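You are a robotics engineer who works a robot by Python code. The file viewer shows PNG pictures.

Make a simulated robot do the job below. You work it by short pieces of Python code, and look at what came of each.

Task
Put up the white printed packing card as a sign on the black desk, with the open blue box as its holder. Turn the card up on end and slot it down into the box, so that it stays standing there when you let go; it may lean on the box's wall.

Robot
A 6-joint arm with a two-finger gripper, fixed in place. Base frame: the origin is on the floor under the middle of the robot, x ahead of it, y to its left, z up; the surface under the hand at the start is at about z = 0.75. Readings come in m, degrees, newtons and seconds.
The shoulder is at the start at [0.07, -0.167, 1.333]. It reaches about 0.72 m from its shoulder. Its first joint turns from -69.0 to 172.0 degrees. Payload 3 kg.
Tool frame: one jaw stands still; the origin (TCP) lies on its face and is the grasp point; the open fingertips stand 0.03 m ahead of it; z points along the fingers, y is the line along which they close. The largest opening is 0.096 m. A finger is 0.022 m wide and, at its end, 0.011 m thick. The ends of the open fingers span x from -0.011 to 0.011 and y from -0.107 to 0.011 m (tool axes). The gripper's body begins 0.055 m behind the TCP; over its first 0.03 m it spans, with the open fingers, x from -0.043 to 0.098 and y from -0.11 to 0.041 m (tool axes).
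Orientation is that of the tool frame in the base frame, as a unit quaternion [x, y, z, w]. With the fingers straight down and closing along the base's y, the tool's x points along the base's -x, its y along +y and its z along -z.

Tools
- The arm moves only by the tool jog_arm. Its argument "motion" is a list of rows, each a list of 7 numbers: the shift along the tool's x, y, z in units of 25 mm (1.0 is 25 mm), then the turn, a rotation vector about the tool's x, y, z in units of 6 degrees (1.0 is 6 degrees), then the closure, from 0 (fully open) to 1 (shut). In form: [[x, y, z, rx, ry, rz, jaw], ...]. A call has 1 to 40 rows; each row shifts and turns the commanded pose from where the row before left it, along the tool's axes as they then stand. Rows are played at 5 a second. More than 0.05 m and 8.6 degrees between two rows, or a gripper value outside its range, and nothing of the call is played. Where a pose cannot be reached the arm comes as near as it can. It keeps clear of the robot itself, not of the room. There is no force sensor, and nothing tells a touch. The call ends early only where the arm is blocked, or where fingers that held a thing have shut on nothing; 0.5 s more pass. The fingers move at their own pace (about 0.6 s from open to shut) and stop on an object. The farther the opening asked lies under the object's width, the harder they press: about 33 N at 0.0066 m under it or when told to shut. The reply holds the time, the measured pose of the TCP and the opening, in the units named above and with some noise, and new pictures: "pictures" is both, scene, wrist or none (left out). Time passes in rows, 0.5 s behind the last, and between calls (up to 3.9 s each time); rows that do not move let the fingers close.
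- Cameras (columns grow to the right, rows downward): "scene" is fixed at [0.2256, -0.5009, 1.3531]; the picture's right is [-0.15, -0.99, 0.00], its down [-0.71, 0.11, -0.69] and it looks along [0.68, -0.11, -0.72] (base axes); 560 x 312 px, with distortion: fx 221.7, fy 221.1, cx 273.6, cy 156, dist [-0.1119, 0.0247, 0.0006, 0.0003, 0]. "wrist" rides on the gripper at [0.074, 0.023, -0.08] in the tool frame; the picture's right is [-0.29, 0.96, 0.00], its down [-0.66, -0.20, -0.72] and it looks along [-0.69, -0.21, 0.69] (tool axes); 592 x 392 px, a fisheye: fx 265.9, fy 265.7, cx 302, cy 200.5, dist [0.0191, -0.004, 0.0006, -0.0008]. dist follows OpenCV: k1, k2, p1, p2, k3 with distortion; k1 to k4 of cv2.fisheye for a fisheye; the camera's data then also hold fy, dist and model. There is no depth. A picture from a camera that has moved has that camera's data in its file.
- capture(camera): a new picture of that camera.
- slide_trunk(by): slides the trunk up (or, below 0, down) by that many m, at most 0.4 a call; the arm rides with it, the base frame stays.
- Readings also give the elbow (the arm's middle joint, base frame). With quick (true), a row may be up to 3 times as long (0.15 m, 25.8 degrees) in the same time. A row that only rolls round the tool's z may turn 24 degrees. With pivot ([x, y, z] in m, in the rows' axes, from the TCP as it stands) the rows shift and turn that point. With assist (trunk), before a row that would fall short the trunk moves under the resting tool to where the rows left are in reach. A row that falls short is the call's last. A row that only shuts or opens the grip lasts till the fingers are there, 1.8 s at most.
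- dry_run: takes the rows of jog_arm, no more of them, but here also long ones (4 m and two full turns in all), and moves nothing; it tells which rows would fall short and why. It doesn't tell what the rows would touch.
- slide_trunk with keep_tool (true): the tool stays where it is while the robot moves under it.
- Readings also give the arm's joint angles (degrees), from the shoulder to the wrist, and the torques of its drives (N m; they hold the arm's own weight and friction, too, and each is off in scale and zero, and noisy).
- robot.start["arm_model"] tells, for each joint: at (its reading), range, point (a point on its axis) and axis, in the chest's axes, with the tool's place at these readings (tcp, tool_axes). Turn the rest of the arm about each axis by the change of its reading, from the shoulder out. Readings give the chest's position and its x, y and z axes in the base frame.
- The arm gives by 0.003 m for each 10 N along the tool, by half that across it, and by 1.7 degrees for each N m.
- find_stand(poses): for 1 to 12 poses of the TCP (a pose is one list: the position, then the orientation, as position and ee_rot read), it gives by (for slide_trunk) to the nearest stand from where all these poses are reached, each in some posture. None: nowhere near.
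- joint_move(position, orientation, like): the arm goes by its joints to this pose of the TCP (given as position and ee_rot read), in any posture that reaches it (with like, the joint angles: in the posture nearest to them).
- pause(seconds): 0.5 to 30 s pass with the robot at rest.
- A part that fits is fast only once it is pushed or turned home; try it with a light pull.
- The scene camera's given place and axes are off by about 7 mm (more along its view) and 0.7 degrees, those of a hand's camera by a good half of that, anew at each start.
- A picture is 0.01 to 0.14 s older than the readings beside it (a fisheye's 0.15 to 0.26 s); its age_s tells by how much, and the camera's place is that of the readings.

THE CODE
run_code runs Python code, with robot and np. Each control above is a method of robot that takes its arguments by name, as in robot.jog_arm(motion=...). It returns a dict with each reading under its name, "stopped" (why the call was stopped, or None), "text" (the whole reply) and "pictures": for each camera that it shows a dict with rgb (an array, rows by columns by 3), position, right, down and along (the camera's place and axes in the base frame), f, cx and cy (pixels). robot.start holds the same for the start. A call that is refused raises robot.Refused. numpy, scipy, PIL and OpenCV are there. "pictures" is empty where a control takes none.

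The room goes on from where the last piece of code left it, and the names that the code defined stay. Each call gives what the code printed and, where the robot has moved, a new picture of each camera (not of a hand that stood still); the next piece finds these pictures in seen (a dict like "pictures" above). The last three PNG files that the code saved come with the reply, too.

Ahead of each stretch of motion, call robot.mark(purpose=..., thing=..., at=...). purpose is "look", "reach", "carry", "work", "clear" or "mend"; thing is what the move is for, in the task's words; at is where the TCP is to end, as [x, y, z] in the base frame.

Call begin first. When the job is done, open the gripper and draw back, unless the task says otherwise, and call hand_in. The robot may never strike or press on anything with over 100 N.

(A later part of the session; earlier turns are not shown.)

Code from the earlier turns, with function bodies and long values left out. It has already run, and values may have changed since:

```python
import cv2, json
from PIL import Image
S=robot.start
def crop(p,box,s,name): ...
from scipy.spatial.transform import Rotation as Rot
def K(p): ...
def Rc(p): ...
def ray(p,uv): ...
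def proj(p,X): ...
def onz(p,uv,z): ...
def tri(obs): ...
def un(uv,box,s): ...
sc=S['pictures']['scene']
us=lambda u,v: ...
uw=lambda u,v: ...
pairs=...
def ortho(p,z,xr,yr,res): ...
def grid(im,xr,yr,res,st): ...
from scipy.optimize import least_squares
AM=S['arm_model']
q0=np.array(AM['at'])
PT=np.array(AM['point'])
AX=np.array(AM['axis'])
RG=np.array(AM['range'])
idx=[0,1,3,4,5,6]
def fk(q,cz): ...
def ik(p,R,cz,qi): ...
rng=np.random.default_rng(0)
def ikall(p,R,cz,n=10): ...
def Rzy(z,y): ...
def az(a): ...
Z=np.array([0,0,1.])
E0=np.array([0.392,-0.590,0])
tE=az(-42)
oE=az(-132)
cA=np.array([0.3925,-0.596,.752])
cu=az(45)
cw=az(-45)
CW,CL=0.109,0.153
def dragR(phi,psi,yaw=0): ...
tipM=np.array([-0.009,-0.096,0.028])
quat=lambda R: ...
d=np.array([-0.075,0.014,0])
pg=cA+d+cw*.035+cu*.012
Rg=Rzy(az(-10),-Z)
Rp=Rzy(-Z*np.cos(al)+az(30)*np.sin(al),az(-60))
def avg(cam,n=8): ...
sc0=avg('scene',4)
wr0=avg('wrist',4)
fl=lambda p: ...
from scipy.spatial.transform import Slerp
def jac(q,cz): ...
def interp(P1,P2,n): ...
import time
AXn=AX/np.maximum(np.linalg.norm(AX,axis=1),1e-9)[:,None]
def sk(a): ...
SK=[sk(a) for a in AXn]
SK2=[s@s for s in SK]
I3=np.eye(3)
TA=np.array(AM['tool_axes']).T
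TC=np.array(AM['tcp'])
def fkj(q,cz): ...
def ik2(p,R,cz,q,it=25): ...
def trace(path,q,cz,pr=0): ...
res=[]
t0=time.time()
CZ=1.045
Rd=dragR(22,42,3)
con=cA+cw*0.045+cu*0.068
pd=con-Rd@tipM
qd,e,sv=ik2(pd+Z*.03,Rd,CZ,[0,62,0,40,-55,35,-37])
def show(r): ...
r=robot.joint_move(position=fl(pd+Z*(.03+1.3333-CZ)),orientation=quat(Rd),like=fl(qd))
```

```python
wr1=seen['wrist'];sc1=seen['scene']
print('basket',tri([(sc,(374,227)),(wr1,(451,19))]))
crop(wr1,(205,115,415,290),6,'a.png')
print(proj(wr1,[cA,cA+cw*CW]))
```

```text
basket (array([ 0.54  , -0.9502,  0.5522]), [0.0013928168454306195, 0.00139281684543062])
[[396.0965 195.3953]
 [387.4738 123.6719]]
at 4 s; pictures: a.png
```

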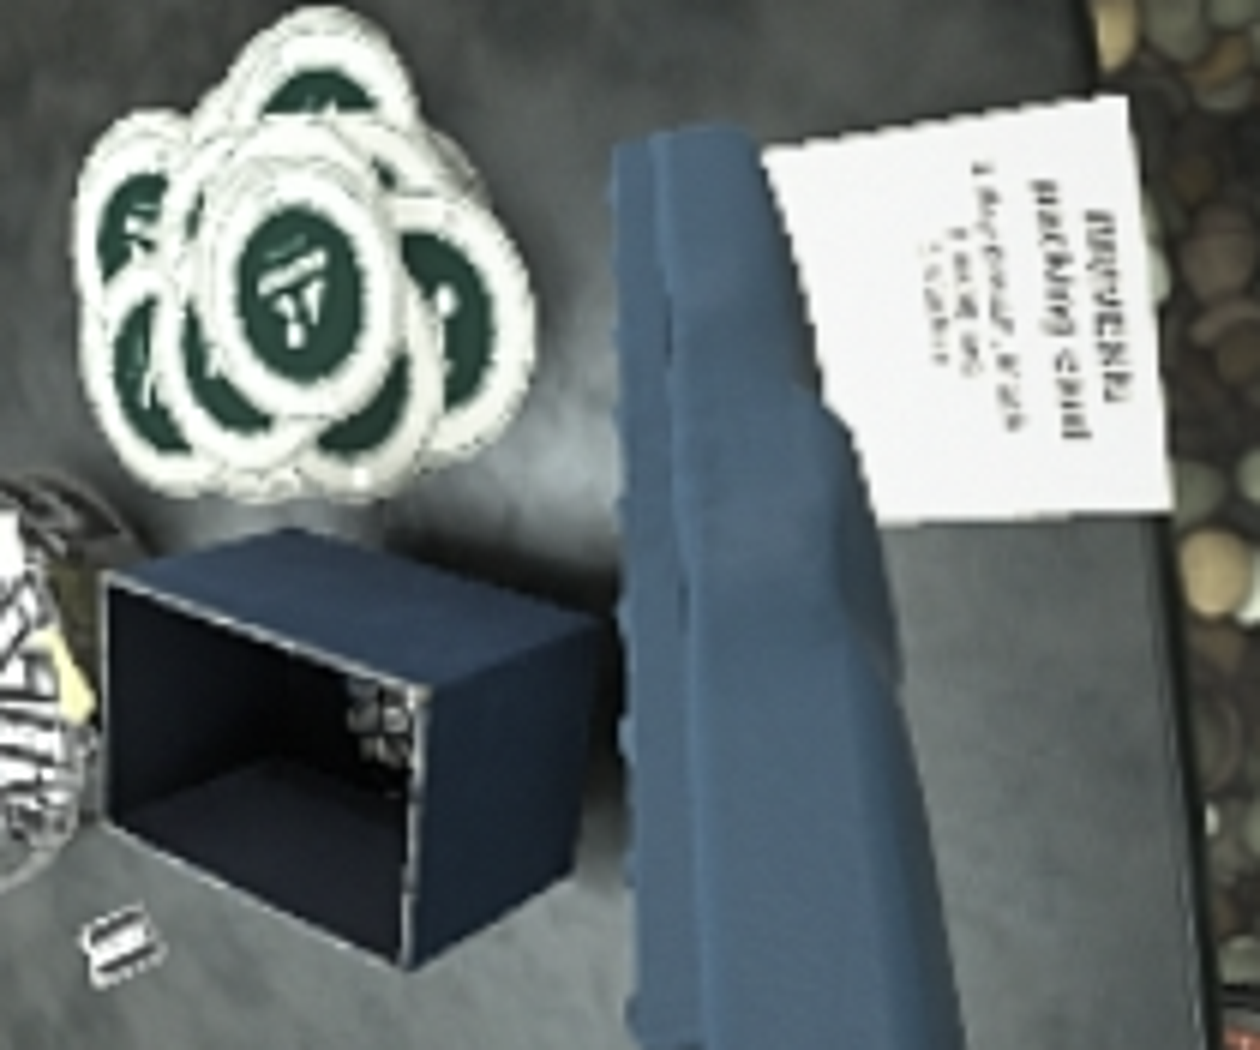

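```python
u1=lambda u,v:un((u,v),(205,115),6)
nm={'card near out':'A','card far out':'B','card far in':'C','box near right top':'t0','box far right top':'t1','box far left top':'t2','box near left top':'t3','box near right bot':'b0'}
OBS=[]
for k,(a,b) in pairs.items(): OBS+=[(sc,nm[k],us(*a)),(wr0,nm[k],uw(*b))]
OBS+=[(sc,'D',us(505,508)),(sc,'b1',us(425,512)),(wr0,'b3',uw(944,358))]
OBS+=[(wr1,k,u1(*v)) for k,v in {'A':(1173,511),'B':(1127,94),'t2':(102,572),'t3':(102,825),'t1':(428,690),'t0':(408,972),'b2':(296,527),'b1':(602,620),'b0':(574,872)}.items()]
def cor(p,x):
    v=x[0:6] if p['model']!='fisheye' else x[6:12]
    R=Rc(p);U,_,Vt=np.linalg.svd(R);R=U@Vt;R2=R@Rot.from_rotvec(v[3:]).as_matrix();o=dict(p)
    o['position']=p['position']+R@v[:3];o['right'],o['down'],o['along']=R2.T;return o
def pts(x):
    zd,ax_,ay,ya,W,L,bx,by,bya,BL,BW,BH=x[12:24];P={}
    A=np.array([ax_,ay,zd+.001]);u=az(ya);w=az(ya-90)
    P.update(A=A,B=A+w*W,C=A+w*W+u*L,D=A+u*L)
    c=np.array([bx,by,zd]);l=az(bya);m=az(bya+90)
    for i,(a,b) in enumerate([(-1,1),(-1,-1),(1,-1),(1,1)]):
        P['b%d'%i]=c+l*a*BL/2+m*b*BW/2;P['t%d'%i]=P['b%d'%i]+Z*BH
    if len(x)>24:
        A=np.array([x[24],x[25],zd+.001]);u=az(x[26]);w=az(x[26]-90)
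        P.update(A2=A,B2=A+w*W,C2=A+w*W+u*L,D2=A+u*L)
    return P
sig=np.r_[.005,.005,.008,[np.radians(.5)]*3,.003,.003,.004,[np.radians(.35)]*3]
def resid(x):
    P=pts(x);return np.r_[np.concatenate([(proj(cor(p,x),P[k])[0]-uv)/.5 for p,k,uv in OBS]),x[:12]/sig]
X=np.r_[np.zeros(12),.75,.3925,-.596,45,.109,.153,.534,-.379,30,.128,.088,.09]
def solve():
    global X
    r=least_squares(resid,X,x_scale='jac',loss='soft_l1',f_scale=2);X=r.x;sd=np.sqrt(np.diag(np.linalg.inv(r.jac.T@r.jac)))
    print('cams',X[:12]/sig);print(X[12:]);print(sd[12:]);print('rms px',np.sqrt(np.mean(r.fun[:-12]**2))*.5,np.abs(r.fun[:-12]).max()*.5)
solve()
zd=X[12]
for p,e in [(wr1,u1(1090,60)),(wr1,u1(1160,540)),(wr1,u1(1205,1000)),(wr0,uw(110,5)),(wr0,uw(150,500)),(sc,us(690,838)),(sc,us(1025,240))]:
    P=onz(cor(p,X),e,zd);print(P,(P-E0)@oE)
print([(k,round((pts(X)[k]-E0)@oE,4)) for k in 'AB'])
```

```text
cams [ 0.1936  0.7068  0.7317 -1.0884  0.5732  0.3541 -0.619  -0.8027 -0.8787
  0.1638 -0.0638  0.2028]
[ 0.7493  0.3857 -0.5964 44.8201  0.1072  0.1501  0.5297 -0.3829 29.2081
  0.1286  0.0875  0.0875]
[0.0058 0.0021 0.0022 0.3671 0.0014 0.0017 0.0017 0.0007 0.2999 0.0014
 0.001  0.0013]
rms px 0.2831915965705998 0.6630834517340816
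[ 0.4739 -0.673   0.7493] 0.0069246366159525724
[ 0.3836 -0.5879  0.7493] 0.004022033204709412
[ 0.2881 -0.501   0.7493] 0.0034132860845050915
[ 0.3164 -0.5247  0.7493] 0.00205999987835448
[ 0.477  -0.6731  0.7493] 0.004925219983442994
[ 0.3389 -0.548   0.7493] 0.0043392296382363076
[ 0.5975 -0.7846  0.7493] 0.007100589393048235
[('A', np.float64(0.009)), ('B', np.float64(0.0149))]
at 4 s; pictures: none, as the robot has not moved
```

```python
r=robot.slide_trunk(by=CZ-1.3331);show(r)
```

```text
stopped None | time_s 7.4 | position [0.4021, -0.6507, 0.7698] | ee_rot [0.841, -0.371, 0.39, -0.05] | opening 0.0959 | joint angles [2.6, 68.2, 0.0, 34.1, -63.8, 41.3, -29.5] | joint torques [5.05, 12.98, 0.05, 1.61, 1.35, -0.21, 0.14] | elbow [0.1035, -0.4122, 0.9483] | chest position [0.0002, -0.0032, 1.0435] |
at 7 s; pictures: scene, wrist
```

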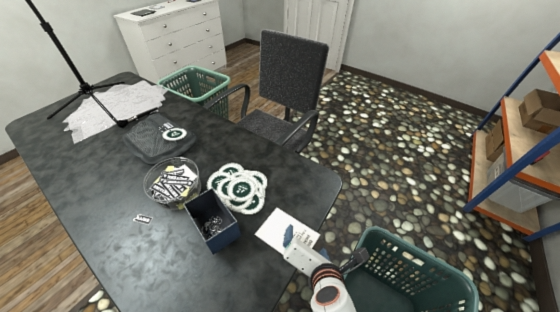

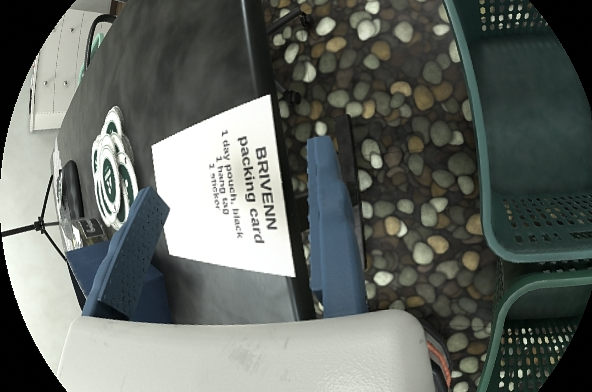

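```python
wr2=seen['wrist'];sc2=seen['scene']
crop(wr2,(100,80,370,330),4,'a.png')
crop(sc2,(245,200,345,290),10,'b.png')
print(proj(cor(wr2,X),[pts(X)[k] for k in 'ABCD']))
```

```text
[[298.6546 277.0248]
 [273.7271  91.7765]
 [153.3736 143.8352]
 [171.1978 253.9546]]
at 7 s; pictures: a.png, b.png
```

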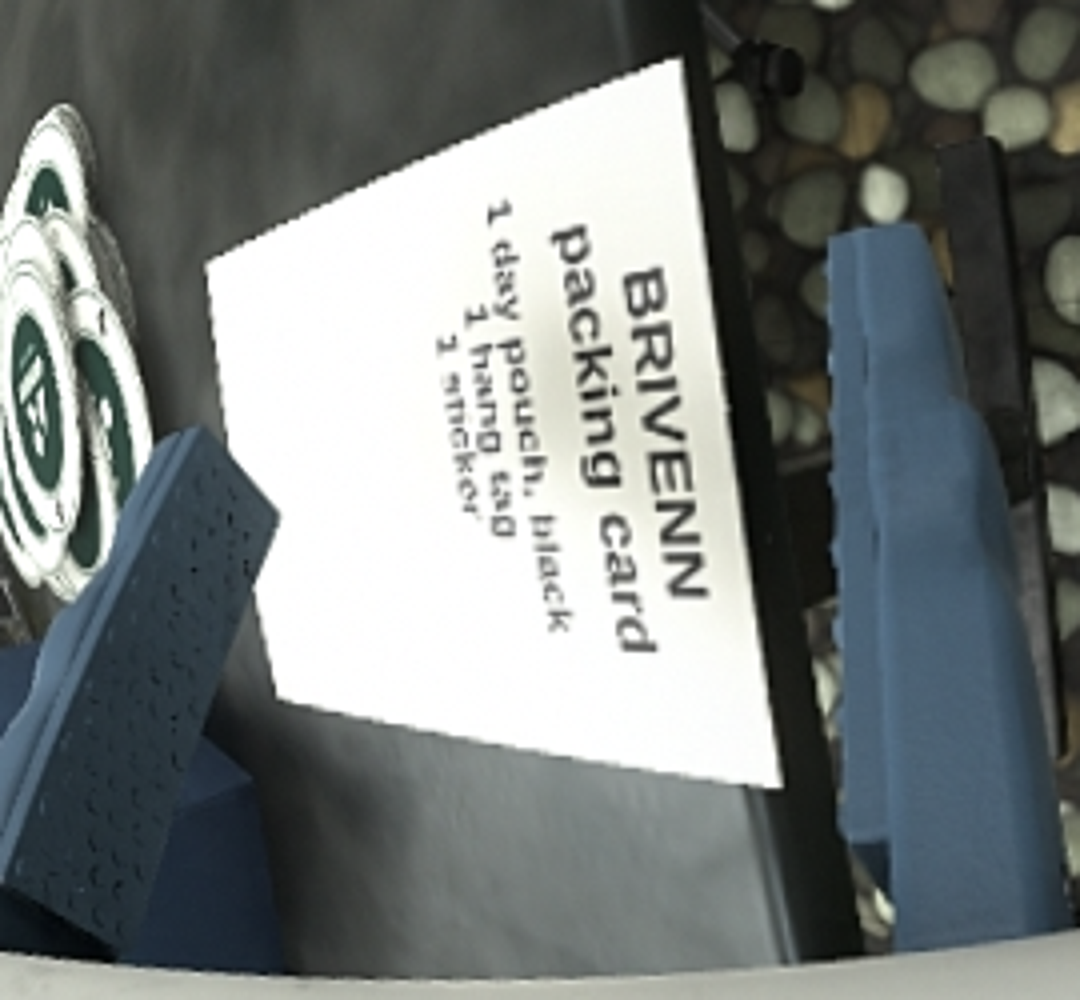

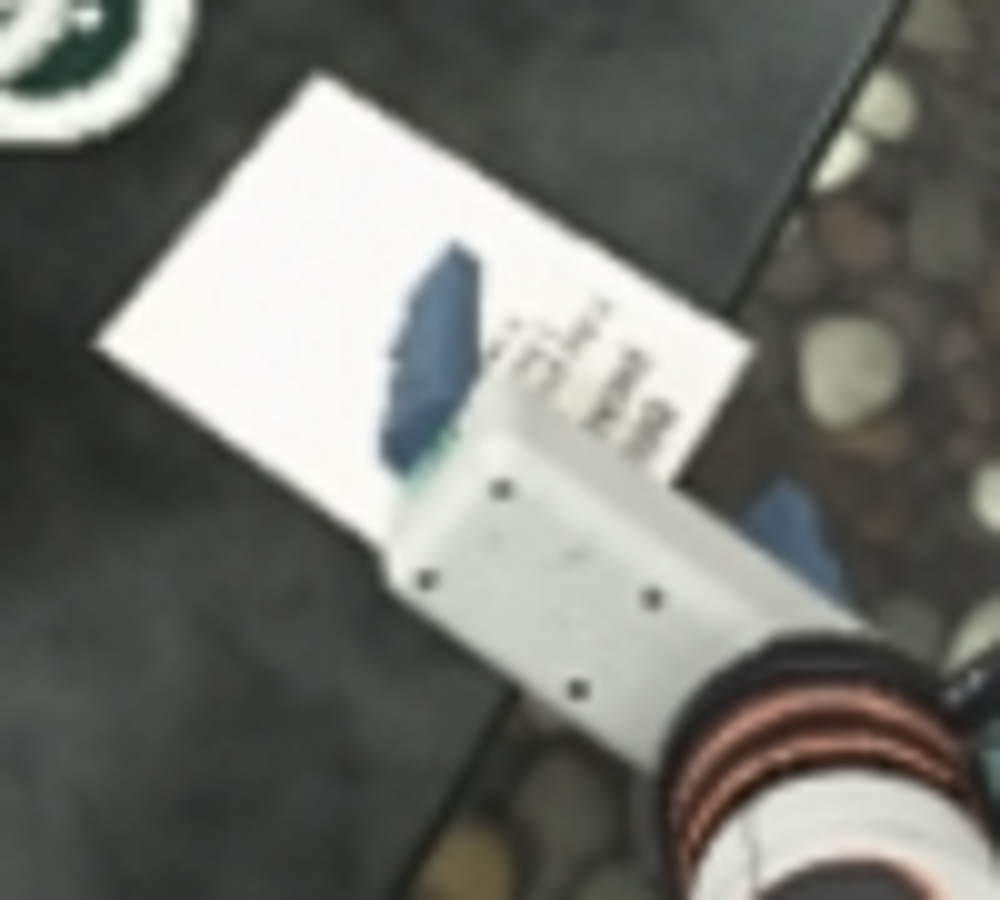

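```python
u2=lambda u,v:un((u,v),(100,80),4)
OBS+=[(wr2,k,u2(*v)) for k,v in {'A':(782,788),'B':(681,57),'C':(206,265),'D':(277,698)}.items()]
pose=lambda r:(np.array(r['position']),Rot.from_quat(r['ee_rot']).as_matrix())
P2=pose(r)
EXTRA={}
_pts=pts
def pts(x):
    P=_pts(x);P.update(EXTRA);return P
solve()
fing={'f0':((0.011,-0.096,0.03),(203,428)),'f1':((-0.011,-0.096,0.03),(281,517)),'f2':((0.011,0,0.03),(829,237))}
for k,(t,uv) in fing.items():
    EXTRA[k]=P2[0]+P2[1]@np.array(t);print(k,proj(cor(wr2,X),EXTRA[k]),proj(wr2,EXTRA[k]),u2(*uv))
OBS0=list(OBS)
OBS+=[(wr2,k,u2(*uv)) for k,(t,uv) in fing.items()]
solve()
for k,(t,uv) in fing.items(): print(k,EXTRA[k],proj(cor(wr2,X),EXTRA[k]),u2(*uv),(proj(cor(sc2,X),EXTRA[k])-[245,200]+.5)*10)
zd=X[12]
for p,e in [(wr2,u2(762,800)),(wr2,u2(795,955)),(wr2,u2(625,20)),(wr1,u1(1090,60)),(wr1,u1(1160,540)),(wr1,u1(1205,1000)),(sc,us(690,838)),(sc,us(1025,240))]:
    P=onz(cor(p,X),e,zd);print(P,(P-E0)@oE)
print([(k,round((pts(X)[k]-E0)@oE,4)) for k in 'AB'])
```

```text
cams [ 0.184   0.665   0.9595 -1.1367  0.4076  0.5551 -0.5474 -0.3344 -0.7071
  0.2468 -0.5646  0.5104]
[ 0.7519  0.3863 -0.5953 44.8353  0.1049  0.1498  0.5295 -0.3827 29.0747
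  0.1281  0.0871  0.0869]
[0.0035 0.0018 0.0012 0.2561 0.0006 0.0011 0.0016 0.0005 0.2722 0.0007
 0.0006 0.0006]
rms px 0.3244458908889221 0.7270723719885837
f0 [[154.6476 178.9995]] [[149.3357 176.2489]] (150.375, 186.625)
f1 [[174.0686 202.3007]] [[169.0622 200.0035]] (169.875, 208.875)
f2 [[302.417  133.7539]] [[298.3234 129.894 ]] (306.875, 138.875)
cams [ 0.0481  0.9622  2.3178 -1.2012  0.092  -0.0846 -1.3435 -2.057   1.2661
 -0.3956  0.2425 -0.3012]
[ 0.7464  0.3924 -0.5952 45.2092  0.104   0.148   0.5326 -0.3829 29.4053
  0.1269  0.0865  0.0865]
[0.0006 0.0004 0.0006 0.1596 0.0005 0.0007 0.0004 0.0004 0.2094 0.0005
 0.0005 0.0006]
rms px 0.41461939259899955 1.7286219238301044
f0 [ 0.4837 -0.5951  0.7918] [[149.7642 184.8964]] (150.375, 186.625) [[490.5429 261.6658]]
f1 [ 0.4745 -0.5805  0.7781] [[170.4104 208.8875]] (169.875, 208.875) [[440.1962 324.5401]]
f2 [ 0.4275 -0.6642  0.7559] [[306.6368 139.2849]] (306.875, 138.875) [[781.3698 475.4738]]
[ 0.394  -0.5899  0.7464] -0.001441905481512452
[ 0.3739 -0.572   0.7464] -0.0012827396628067888
[ 0.4797 -0.6675  0.7464] -0.0011053580826440145
[ 0.4787 -0.6704  0.7464] 0.0017296471758397945
[ 0.3889 -0.5864  0.7464] -0.0006069136154482857
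[ 0.2938 -0.5007  0.7464] -0.0006495100972594612
[ 0.3452 -0.547   0.7464] -0.0005939745496340474
[ 0.6018 -0.7791  0.7464] 0.00019626494290611888
[('A', np.float64(0.0036)), ('B', np.float64(0.0087))]
at 7 s; pictures: none, as the robot has not moved
```

```python
def res2(y):
    x=y[:24];tz,hw,gy=y[24:27]
    for k,t in {'f0':(hw,-.096-gy,tz),'f1':(-hw,-.096-gy,tz),'f2':(hw,gy,tz)}.items(): EXTRA[k]=P2[0]+P2[1]@np.array(t)
    return np.r_[resid(x),(tz-.03)/.005,(hw-.011)/.001,gy/.001]
rr=least_squares(res2,np.r_[X,.03,.011,0],x_scale='jac');sd=np.sqrt(np.diag(np.linalg.inv(rr.jac.T@rr.jac)))
print(rr.x[:12]/sig,rr.x[12:],sd[12:],rr.cost,sep='\n');print(EXTRA, EXTRA['f1'][2]-rr.x[12]-.001)
P0=pose(S)
im=np.array(Image.fromarray(sc0['rgb']).crop((30,130,150,220)).resize((1200,900),Image.BICUBIC))
for tz,c in ((.03,(255,0,0)),(.024,(0,255,0))):
  for y in (0,-.096,-.107):
    uv=(proj(cor(sc,rr.x),[P0[0]+P0[1]@np.array([x,y,tz]) for x in (-.011,.011)])-[30,130]+.5)*10
    cv2.line(im,tuple(uv[0].astype(int).tolist()),tuple(uv[1].astype(int).tolist()),c,1)
Image.fromarray(im).save('a.png')
```

```text
[ 0.08    0.7161  1.1471 -1.1541  0.4477  0.7271 -0.8889 -0.0829 -0.5041
  0.4011 -0.4052  0.8163]
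[ 0.7521  0.3867 -0.5943 44.7267  0.1046  0.1492  0.5297 -0.3826 28.9942
  0.1277  0.0868  0.087   0.0235  0.0106  0.0012]
[0.0014 0.0013 0.0009 0.1867 0.0005 0.0008 0.0008 0.0004 0.219  0.0006
 0.0006 0.0006 0.0015 0.0003 0.0006]
18.779681103303858
{'f0': array([ 0.4798, -0.5927,  0.7964]), 'f1': array([ 0.4708, -0.5786,  0.7833]), 'f2': array([ 0.4222, -0.6634,  0.7597])} 0.03019030551601376
at 7 s; pictures: a.png
```

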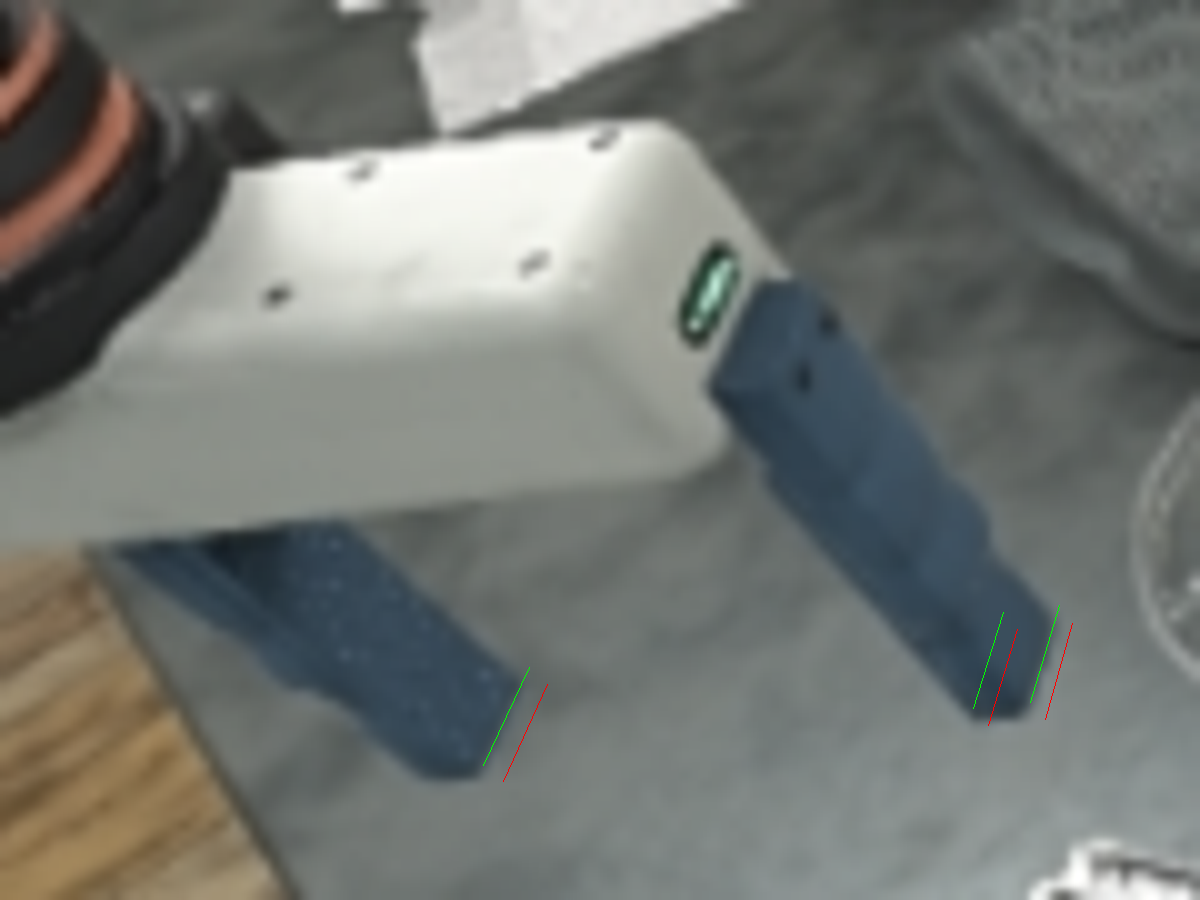

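```python
X=rr.x[:24].copy();zd=X[12]
eo=np.mean([(onz(cor(p,X),e,zd)-E0)@oE for p,e in [(wr2,u2(762,800)),(wr2,u2(795,955)),(wr1,u1(1160,540)),(wr1,u1(1205,1000))]]);print('edge offset',eo)
def rows(cur,path,jaw):
    out=[];p,R=cur
    for i,(a,B) in enumerate(path):
        j=jaw[i] if hasattr(jaw,'__len__') else jaw
        out.append(fl([*(R.T@(a-p)/.025),*(Rot.from_matrix(R.T@B).as_rotvec(degrees=True)/6),j]));p,R=a,B
    return out
ease=lambda s:(lambda s:s*s*(3-2*s))(np.clip(s,0,1))
def boxpts(xr,yr,zr,st=.004):
    g=np.meshgrid(*[np.linspace(a,b,int((b-a)/st)+2) for a,b in (xr,yr,zr)]);return np.c_[[a.ravel() for a in g]].T
PARTS={'fix':np.r_[boxpts((-.011,.011),(0,.012),(-.055,.028)),boxpts((-.013,.013),(0.003,.02),(-.055,0))],'mov':boxpts((-.011,.011),(-.107,-.096),(-.055,.025)),'body':boxpts((-.043,.098),(-.11,.041),(-.085,-.055),.008),'wrist':boxpts((-.055,.055),(-.055,.055),(-.24,-.085),.012)}
def dbox(P,c,R,h): 
    d=np.abs((P-c)@R)-h;return (np.linalg.norm(np.maximum(d,0),axis=1)+np.minimum(d.max(1),0)).min()
DESK=(E0+oE*(eo-.5)+Z*(zd-.02),np.c_[tE,-oE,Z],np.array([.33,.5,.02]))
def cardbox(A,ya): return (np.array([A[0],A[1],zd+.0005])+az(ya)*.0745+az(ya-90)*.0525,np.c_[az(ya-90),az(ya),Z],np.array([.0525,.0745,.0005]))
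def clear(P,obs): return {k+'-'+n:round(1000*dbox(P[0]+v@P[1].T,*o)) for k,v in PARTS.items() for n,o in obs.items()}
CUR=(P2[0].copy(),P2[1].copy())
dd=0.04*oE-0.028*tE
Pc=(CUR[0]-Z*.032,CUR[1]);Pe=(Pc[0]+dd,CUR[1])
A2=pts(X)['A']+dd;ya=X[15]
def trans(Pe,A2,ya,a=-15,n=20,drop=.005):
    G=(np.array([A2[0],A2[1],zd-drop])+az(ya-90)*.035+az(ya)*.016,Rzy(az(a),-Z))
    sl=Slerp([0,1],Rot.from_matrix([Pe[1],G[1]]));path=[]
    for s in np.linspace(0,1,n+1)[1:]:
        p=Pe[0]+(G[0]-Pe[0])*ease((s-.4)/.6)
        p[2]=Pe[0][2]+.005*ease(s/.12)+(zd-.014-Pe[0][2]-.005)*ease((s-.15)/.4)+(.014-drop)*ease((s-.7)/.3)
        path.append((p,sl(ease((s-.05)/.8)).as_matrix()))
    return path
tp=trans(Pe,A2,ya)
for P in [Pe]+tp: print(clear(P,{'card':cardbox(A2,ya),'desk':DESK}))
print(clear(Pc,{'desk':DESK}))
full=interp(CUR,Pc,2)+interp(Pc,Pe,4)+tp
_=trace(full,np.array(r['joint angles']),1.0435,2)
rw=rows(CUR,full,0);print(np.linalg.norm(np.array(rw)[:,3:6],axis=1).max()*6)
print(robot.dry_run(motion=rw)['text'])
```

```text
edge offset 0.0016538417220192973
{'fix-card': 31, 'fix-desk': 66, 'mov-card': 0, 'mov-desk': -2, 'body-card': 22, 'body-desk': 29, 'wrist-card': 52, 'wrist-desk': 51}
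{'fix-card': 30, 'fix-desk': 66, 'mov-card': 0, 'mov-desk': -1, 'body-card': 24, 'body-desk': 31, 'wrist-card': 54, 'wrist-desk': 52}
{'fix-card': 29, 'fix-desk': 65, 'mov-card': 2, 'mov-desk': 3, 'body-card': 26, 'body-desk': 34, 'wrist-card': 56, 'wrist-desk': 54}
{'fix-card': 28, 'fix-desk': 65, 'mov-card': 7, 'mov-desk': 8, 'body-card': 27, 'body-desk': 36, 'wrist-card': 56, 'wrist-desk': 55}
{'fix-card': 28, 'fix-desk': 63, 'mov-card': 12, 'mov-desk': 13, 'body-card': 27, 'body-desk': 39, 'wrist-card': 57, 'wrist-desk': 57}
{'fix-card': 28, 'fix-desk': 62, 'mov-card': 19, 'mov-desk': 20, 'body-card': 27, 'body-desk': 43, 'wrist-card': 57, 'wrist-desk': 58}
{'fix-card': 28, 'fix-desk': 60, 'mov-card': 27, 'mov-desk': 28, 'body-card': 27, 'body-desk': 46, 'wrist-card': 57, 'wrist-desk': 60}
{'fix-card': 28, 'fix-desk': 58, 'mov-card': 35, 'mov-desk': 36, 'body-card': 27, 'body-desk': 50, 'wrist-card': 57, 'wrist-desk': 62}
{'fix-card': 28, 'fix-desk': 57, 'mov-card': 43, 'mov-desk': 44, 'body-card': 27, 'body-desk': 53, 'wrist-card': 57, 'wrist-desk': 64}
{'fix-card': 27, 'fix-desk': 55, 'mov-card': 51, 'mov-desk': 52, 'body-card': 27, 'body-desk': 56, 'wrist-card': 57, 'wrist-desk': 65}
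{'fix-card': 24, 'fix-desk': 51, 'mov-card': 59, 'mov-desk': 60, 'body-card': 26, 'body-desk': 56, 'wrist-card': 56, 'wrist-desk': 64}
{'fix-card': 21, 'fix-desk': 47, 'mov-card': 65, 'mov-desk': 67, 'body-card': 25, 'body-desk': 55, 'wrist-card': 55, 'wrist-desk': 62}
{'fix-card': 18, 'fix-desk': 42, 'mov-card': 71, 'mov-desk': 74, 'body-card': 24, 'body-desk': 52, 'wrist-card': 54, 'wrist-desk': 58}
{'fix-card': 16, 'fix-desk': 36, 'mov-card': 75, 'mov-desk': 79, 'body-card': 23, 'body-desk': 47, 'wrist-card': 53, 'wrist-desk': 52}
{'fix-card': 15, 'fix-desk': 31, 'mov-card': 78, 'mov-desk': 82, 'body-card': 21, 'body-desk': 41, 'wrist-card': 51, 'wrist-desk': 45}
{'fix-card': 13, 'fix-desk': 25, 'mov-card': 80, 'mov-desk': 84, 'body-card': 20, 'body-desk': 35, 'wrist-card': 50, 'wrist-desk': 39}
{'fix-card': 12, 'fix-desk': 20, 'mov-card': 83, 'mov-desk': 86, 'body-card': 19, 'body-desk': 30, 'wrist-card': 49, 'wrist-desk': 33}
{'fix-card': 9, 'fix-desk': 16, 'mov-card': 86, 'mov-desk': 88, 'body-card': 18, 'body-desk': 25, 'wrist-card': 48, 'wrist-desk': 28}
{'fix-card': 7, 'fix-desk': 12, 'mov-card': 88, 'mov-desk': 90, 'body-card': 18, 'body-desk': 21, 'wrist-card': 48, 'wrist-desk': 24}
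{'fix-card': 6, 'fix-desk': 10, 'mov-card': 89, 'mov-desk': 91, 'body-card': 17, 'body-desk': 19, 'wrist-card': 47, 'wrist-desk': 22}
{'fix-card': 5, 'fix-desk': 9, 'mov-card': 90, 'mov-desk': 92, 'body-card': 17, 'body-desk': 18, 'wrist-card': 47, 'wrist-desk': 21}
{'fix-desk': 26, 'mov-desk': -2, 'body-desk': 15, 'wrist-desk': 29}
0 [ 0.402 -0.651  0.754] [  9.  64.   0.  28. -68.  43. -34.] 0.0 0.025 elb [ 0.12 -0.4   0.94]
2 [ 0.39  -0.653  0.738] [  9.  63.   0.  25. -64.  42. -39.] 0.0 0.024 elb [ 0.12 -0.4   0.93]
4 [ 0.366 -0.659  0.738] [ -3.  65.   0.  30. -52.  41. -41.] 0.0 0.022 elb [ 0.09 -0.41  0.93]
6 [ 0.355 -0.662  0.74 ] [ -9.  67.   0.  33. -45.  39. -43.] 0.0001 0.02 elb [ 0.08 -0.41  0.94]
8 [ 0.355 -0.662  0.743] [-10.  67.   0.  33. -41.  40. -44.] 0.0 0.019 elb [ 0.08 -0.41  0.94]
10 [ 0.355 -0.662  0.742] [ -7.  64.   0.  29. -35.  43. -46.] 0.0 0.017 elb [ 0.08 -0.4   0.93]
12 [ 0.355 -0.662  0.74 ] [  1.  60.   0.  20. -30.  49. -49.] 0.0001 0.012 elb [ 0.1  -0.4   0.91]
14 [ 0.355 -0.661  0.739] [ 15.  55.   0.   4. -29.  59. -50.] 0.0141 0.009 elb [ 0.14 -0.38  0.91]
16 [ 0.358 -0.655  0.738] [ 15.  52.   0.   4. -19.  61. -47.] 0.0185 0.007 elb [ 0.14 -0.37  0.89]
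18 [ 0.362 -0.646  0.738] [ 15.  49.   0.   4. -10.  62. -46.] 0.0108 0.005 elb [ 0.14 -0.36  0.88]
20 [ 0.367 -0.635  0.739] [ 16.  47.   0.   4.  -3.  63. -47.] 0.0 -0.009 elb [ 0.15 -0.36  0.88]
22 [ 0.372 -0.626  0.743] [ -8.  49.   0.  40.  22.  45. -55.] 0.0 0.016 elb [ 0.07 -0.37  0.87]
24 [ 0.375 -0.62   0.746] [-13.  51.   0.  48.  30.  42. -60.] 0.0 0.018 elb [ 0.06 -0.37  0.88]
25 [ 0.375 -0.619  0.747] [-14.  51.   0.  50.  31.  41. -61.] 0.0001 0.018 elb [ 0.06 -0.37  0.88]
6.685223110397708
would fall short: row 15, 16 (row 15: the arm is stretched; short by 0.001 m and 5.0 degrees; another posture of the arm reaches the last pose; with assist the robot looks for a place from which the rows are in reach)
at 7 s; pictures: scene, wrist
```

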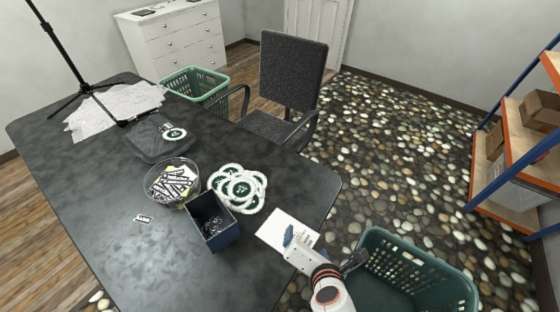

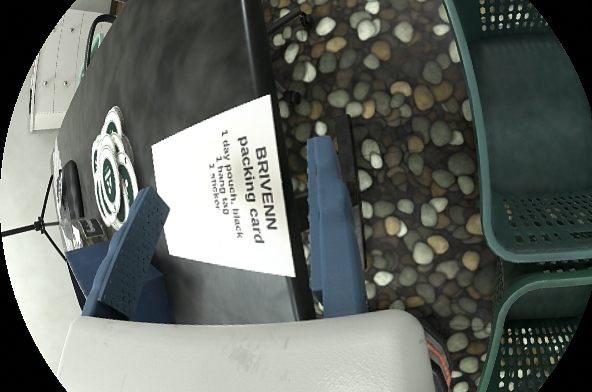

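```python
def trans(Pe,A2,ya,a=-15,n=18,drop=.005,gw=.035,gu=.016):
    G=(np.array([A2[0],A2[1],zd-drop])+az(ya-90)*gw+az(ya)*gu,Rzy(az(a),-Z))
    sl=Slerp([0,1],Rot.from_matrix([Pe[1],G[1]]));path=[]
    for s in np.linspace(0,1,n+1)[1:]:
        p=Pe[0]+(G[0]-Pe[0])*ease((s-.1)/.9)
        p[2]=Pe[0][2]+.004*ease(s/.12)+(zd-.012-Pe[0][2]-.004)*ease((s-.15)/.4)+(.012-drop)*ease((s-.65)/.35)
        path.append((p,sl(ease((s-.05)/.95)).as_matrix()))
    return path
dd=0.04*oE-0.032*tE
Pe=(Pc[0]+dd,CUR[1]);A2=pts(X)['A']+dd
tp=trans(Pe,A2,ya)
for P in tp: print(list(clear(P,{'card':cardbox(A2,ya),'desk':DESK}).values()))
full=interp(CUR,Pc,2)+interp(Pc,Pe,4)+tp
_=trace(full,np.array(r['joint angles']),1.0435,2)
rw=rows(CUR,full,0);print(np.linalg.norm(np.array(rw)[:,3:6],axis=1).max()*6)
print(robot.dry_run(motion=rw)['text'])
```

```text
[30, 66, 0, -1, 24, 31, 54, 52]
[29, 65, 2, 3, 25, 33, 55, 54]
[28, 64, 5, 6, 26, 35, 56, 54]
[27, 61, 10, 11, 26, 37, 56, 54]
[25, 57, 17, 18, 25, 39, 56, 54]
[23, 53, 24, 25, 25, 41, 55, 54]
[20, 48, 32, 33, 24, 41, 54, 53]
[18, 42, 41, 42, 24, 42, 53, 53]
[16, 37, 49, 50, 23, 41, 53, 51]
[13, 32, 57, 58, 21, 39, 51, 48]
[11, 27, 64, 65, 20, 36, 50, 44]
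[10, 22, 70, 71, 19, 33, 49, 40]
[9, 18, 75, 76, 19, 30, 48, 35]
[8, 15, 80, 81, 18, 26, 48, 31]
[7, 12, 84, 85, 18, 23, 47, 27]
[6, 10, 87, 88, 17, 20, 47, 24]
[5, 9, 89, 91, 17, 19, 47, 22]
[5, 9, 90, 92, 17, 18, 47, 21]
0 [ 0.402 -0.651  0.754] [  9.  64.   0.  28. -68.  43. -34.] 0.0 0.025 elb [ 0.12 -0.4   0.94]
2 [ 0.389 -0.653  0.738] [  8.  63.   0.  26. -63.  42. -39.] 0.0 0.024 elb [ 0.11 -0.4   0.93]
4 [ 0.364 -0.657  0.738] [ -6.  66.   0.  32. -49.  39. -41.] 0.0 0.022 elb [ 0.09 -0.41  0.94]
6 [ 0.352 -0.659  0.74 ] [-15.  69.   0.  36. -40.  37. -43.] 0.0001 0.019 elb [ 0.07 -0.41  0.94]
8 [ 0.352 -0.658  0.742] [-16.  68.   0.  37. -35.  37. -44.] 0.0 0.018 elb [ 0.07 -0.41  0.94]
10 [ 0.354 -0.655  0.741] [-16.  67.   0.  37. -27.  38. -47.] 0.0 0.018 elb [ 0.07 -0.41  0.94]
12 [ 0.357 -0.649  0.741] [-16.  64.   0.  38. -16.  38. -49.] 0.0 0.017 elb [ 0.06 -0.4   0.92]
14 [ 0.36  -0.641  0.74 ] [-16.  60.   0.  39.  -5.  39. -52.] 0.0 0.017 elb [ 0.06 -0.4   0.91]
16 [ 0.364 -0.633  0.74 ] [-15.  57.   0.  42.   7.  40. -55.] 0.0 0.016 elb [ 0.06 -0.39  0.9 ]
18 [ 0.367 -0.626  0.741] [-15.  54.   0.  45.  18.  41. -58.] 0.0 0.017 elb [ 0.06 -0.38  0.89]
20 [ 0.37  -0.62   0.744] [-16.  53.   0.  49.  28.  41. -61.] 0.0 0.018 elb [ 0.05 -0.38  0.88]
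22 [ 0.372 -0.617  0.747] [-17.  52.   0.  52.  34.  41. -63.] 0.0 0.018 elb [ 0.05 -0.38  0.88]
23 [ 0.372 -0.616  0.747] [-17.  52.   0.  53.  35.  41. -63.] 0.0 0.018 elb [ 0.05 -0.38  0.88]
6.280546174641901
every row is in reach
at 7 s; pictures: scene, wrist
```

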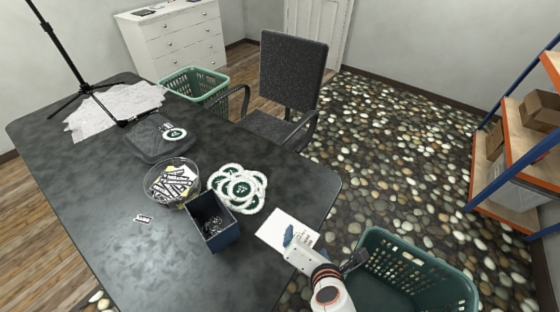

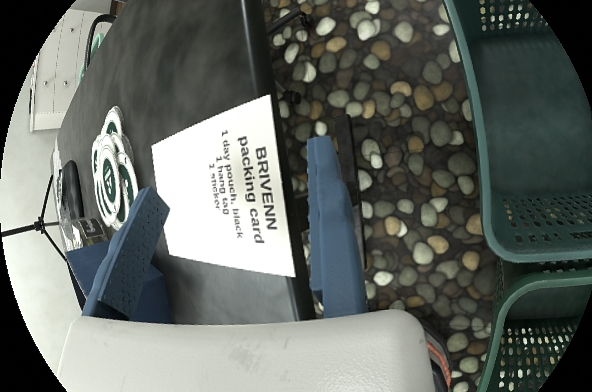

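```python
def go(path,jaw,**kw):
    global CUR,r
    r=robot.jog_arm(motion=rows(CUR,path,jaw),**kw);CUR=path[-1];show(r)
    m=pose(r);print('  err mm',((m[0]-CUR[0])*1000).round(1),'deg',Rot.from_matrix(CUR[1].T@m[1]).as_rotvec(degrees=True).round(2));return r
def line(P,n):
    sl=Slerp([0,1],Rot.from_matrix([CUR[1],P[1]]))
    return [(CUR[0]+(P[0]-CUR[0])*s,sl(s).as_matrix()) for s in ease(np.linspace(0,1,n+1)[1:])]
robot.mark(purpose='reach',thing='white printed packing card',at=fl(Pc[0]))
go(line((CUR[0]-Z*.026,CUR[1]),5),0)
q=np.array(r['joint angles']);p_,R_,J=fkj(q,1.0435);Jt=J[:3]+np.cross(J[3:].T/.2,R_@np.array([-.011,-.096,.024])).T;print('torque per N up',Jt[2])
```

```text
stopped None | time_s 9.5 | position [0.4002, -0.6485, 0.745] | ee_rot [0.841, -0.371, 0.39, -0.05] | opening 0.0959 | joint angles [7.7, 63.7, 0.0, 28.8, -66.1, 41.3, -34.8] | joint torques [4.58, 13.81, 0.2, 2.76, 1.35, -0.27, 0.14] | elbow [0.1151, -0.4035, 0.9333] | chest position [0.0002, -0.0032, 1.0438] | 
  err mm [-1.9  2.2  1.2] deg [ 0. -0. -0.]
torque per N up [ 0.3997  0.4049  0.1786  0.2131 -0.0203  0.064 ]
at 9 s; pictures: scene, wrist
```

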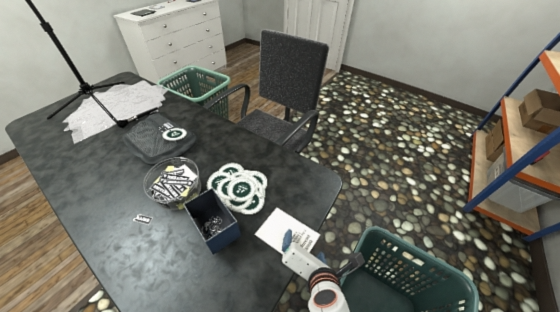

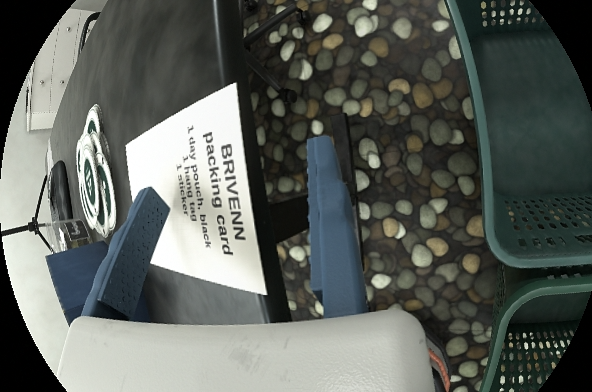

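```python
wr3=seen['wrist'];P3=pose(r)
CUR=(np.array([0.4005,-0.6489,0.7451]),Rd)
T0=np.array(r['joint torques'])[idx]
for st in (.006,.002,.002):
    go(line((CUR[0]-Z*st,CUR[1]),3 if st>.003 else 1),0)
    dT=np.array(r['joint torques'])[idx]-T0;F=-(dT@Jt[2])/(Jt[2]@Jt[2]);print('  dT',dT,'F',F)
    if F>2.5:break
```

```text
stopped None | time_s 10.5 | position [0.4006, -0.6488, 0.7408] | ee_rot [0.84, -0.371, 0.393, -0.054] | opening 0.0959 | joint angles [8.8, 62.8, 0.0, 27.2, -65.6, 41.6, -36.6] | joint torques [3.43, 11.91, -0.12, 1.79, 0.64, -0.32, 0.05] | elbow [0.1158, -0.3988, 0.9349] | chest position [-0.0001, -0.0027, 1.0438] | 
  err mm [0.1 0.1 1.7] deg [0.4  0.09 0.25]
  dT [-1.15 -1.9  -0.97 -0.71 -0.05 -0.09] F 3.842921875046328
at 11 s; pictures: scene, wrist
```

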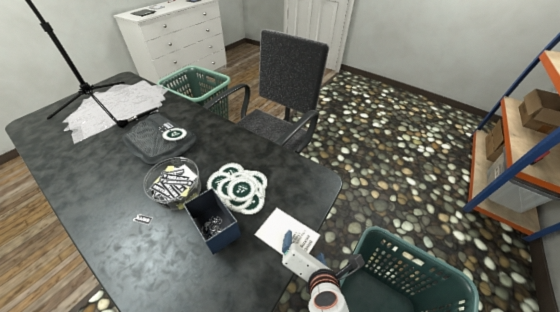

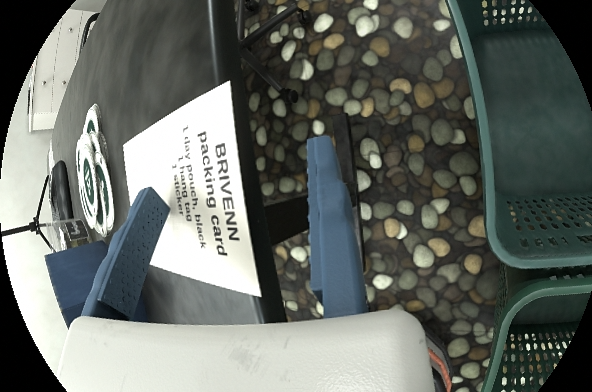

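```python
wr4=seen['wrist'];P4=pose(r);print('tip',P4[0]+P4[1]@np.array([-.011,-.096,.024]))
Pe=(CUR[0]+dd-Z*.0005,CUR[1])
robot.mark(purpose='work',thing='white printed packing card',at=fl(Pe[0]))
go(line(Pe,8),0)
print(np.array(r['joint torques'])[idx]-T0)
```

```text
tip [ 0.4685 -0.5773  0.7542]
stopped None | time_s 12.4 | position [0.3499, -0.6583, 0.7416] | ee_rot [0.839, -0.373, 0.393, -0.055] | opening 0.0959 | joint angles [-20.2, 70.2, 0.0, 39.8, -33.0, 34.7, -44.6] | joint torques [1.33, 12.17, -0.01, 0.07, 0.41, -0.27, 0.02] | elbow [0.067, -0.4137, 0.9548] | chest position [-0.0003, -0.0027, 1.0438] | 
  err mm [-0.1 -1.1  3. ] deg [0.41 0.1  0.53]
[-3.25 -1.64 -2.69 -0.94  0.   -0.12]
at 12 s; pictures: scene, wrist
```

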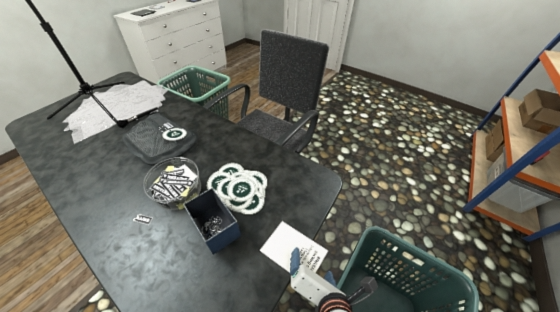

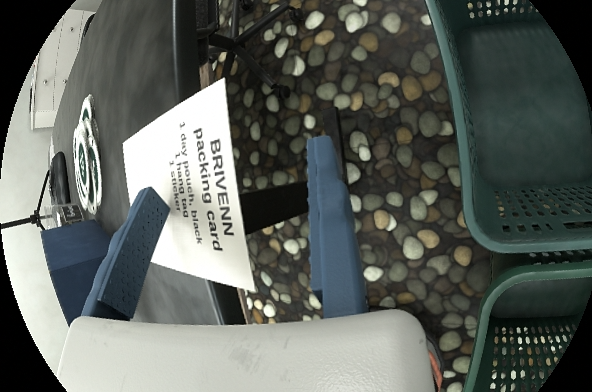

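```python
wr5=seen['wrist'];sc5=seen['scene'];P5=pose(r);print('tip',P5[0]+P5[1]@np.array([-.011,-.096,.024]))
crop(wr5,(90,60,350,330),4,'a.png');crop(sc5,(245,200,345,290),10,'b.png')
c=cor(wr5,X)
for k,uv in {'A':(254,291.5),'B':(224,78),'C':(122.5,143.5)}.items():
    P=onz(c,uv,zd+.0015);print(k,P,(P-E0)@oE-eo)
c=cor(sc5,X)
for k,uv in {'B':(327.5,250.5),'C':(281.5,221),'D':(259.5,250)}.items():
    P=onz(c,uv,zd+.0015);print(k,P,(P-E0)@oE-eo)
print(A2)
```

```text
tip [ 0.4181 -0.587   0.7553]
A [ 0.3395 -0.6039  0.7536] 0.043787568159365575
B [ 0.4115 -0.6782  0.7536] 0.05084747724160008
C [ 0.516  -0.5748  0.7536] -0.09590388918841558
B [ 0.413  -0.6761  0.7536] 0.048259169667893384
C [ 0.5189 -0.5715  0.7536] -0.10031151053677223
D [ 0.4451 -0.4984  0.7536] -0.1052340580504097
[ 0.3362 -0.6027  0.7531]
at 12 s; pictures: a.png, b.png
```

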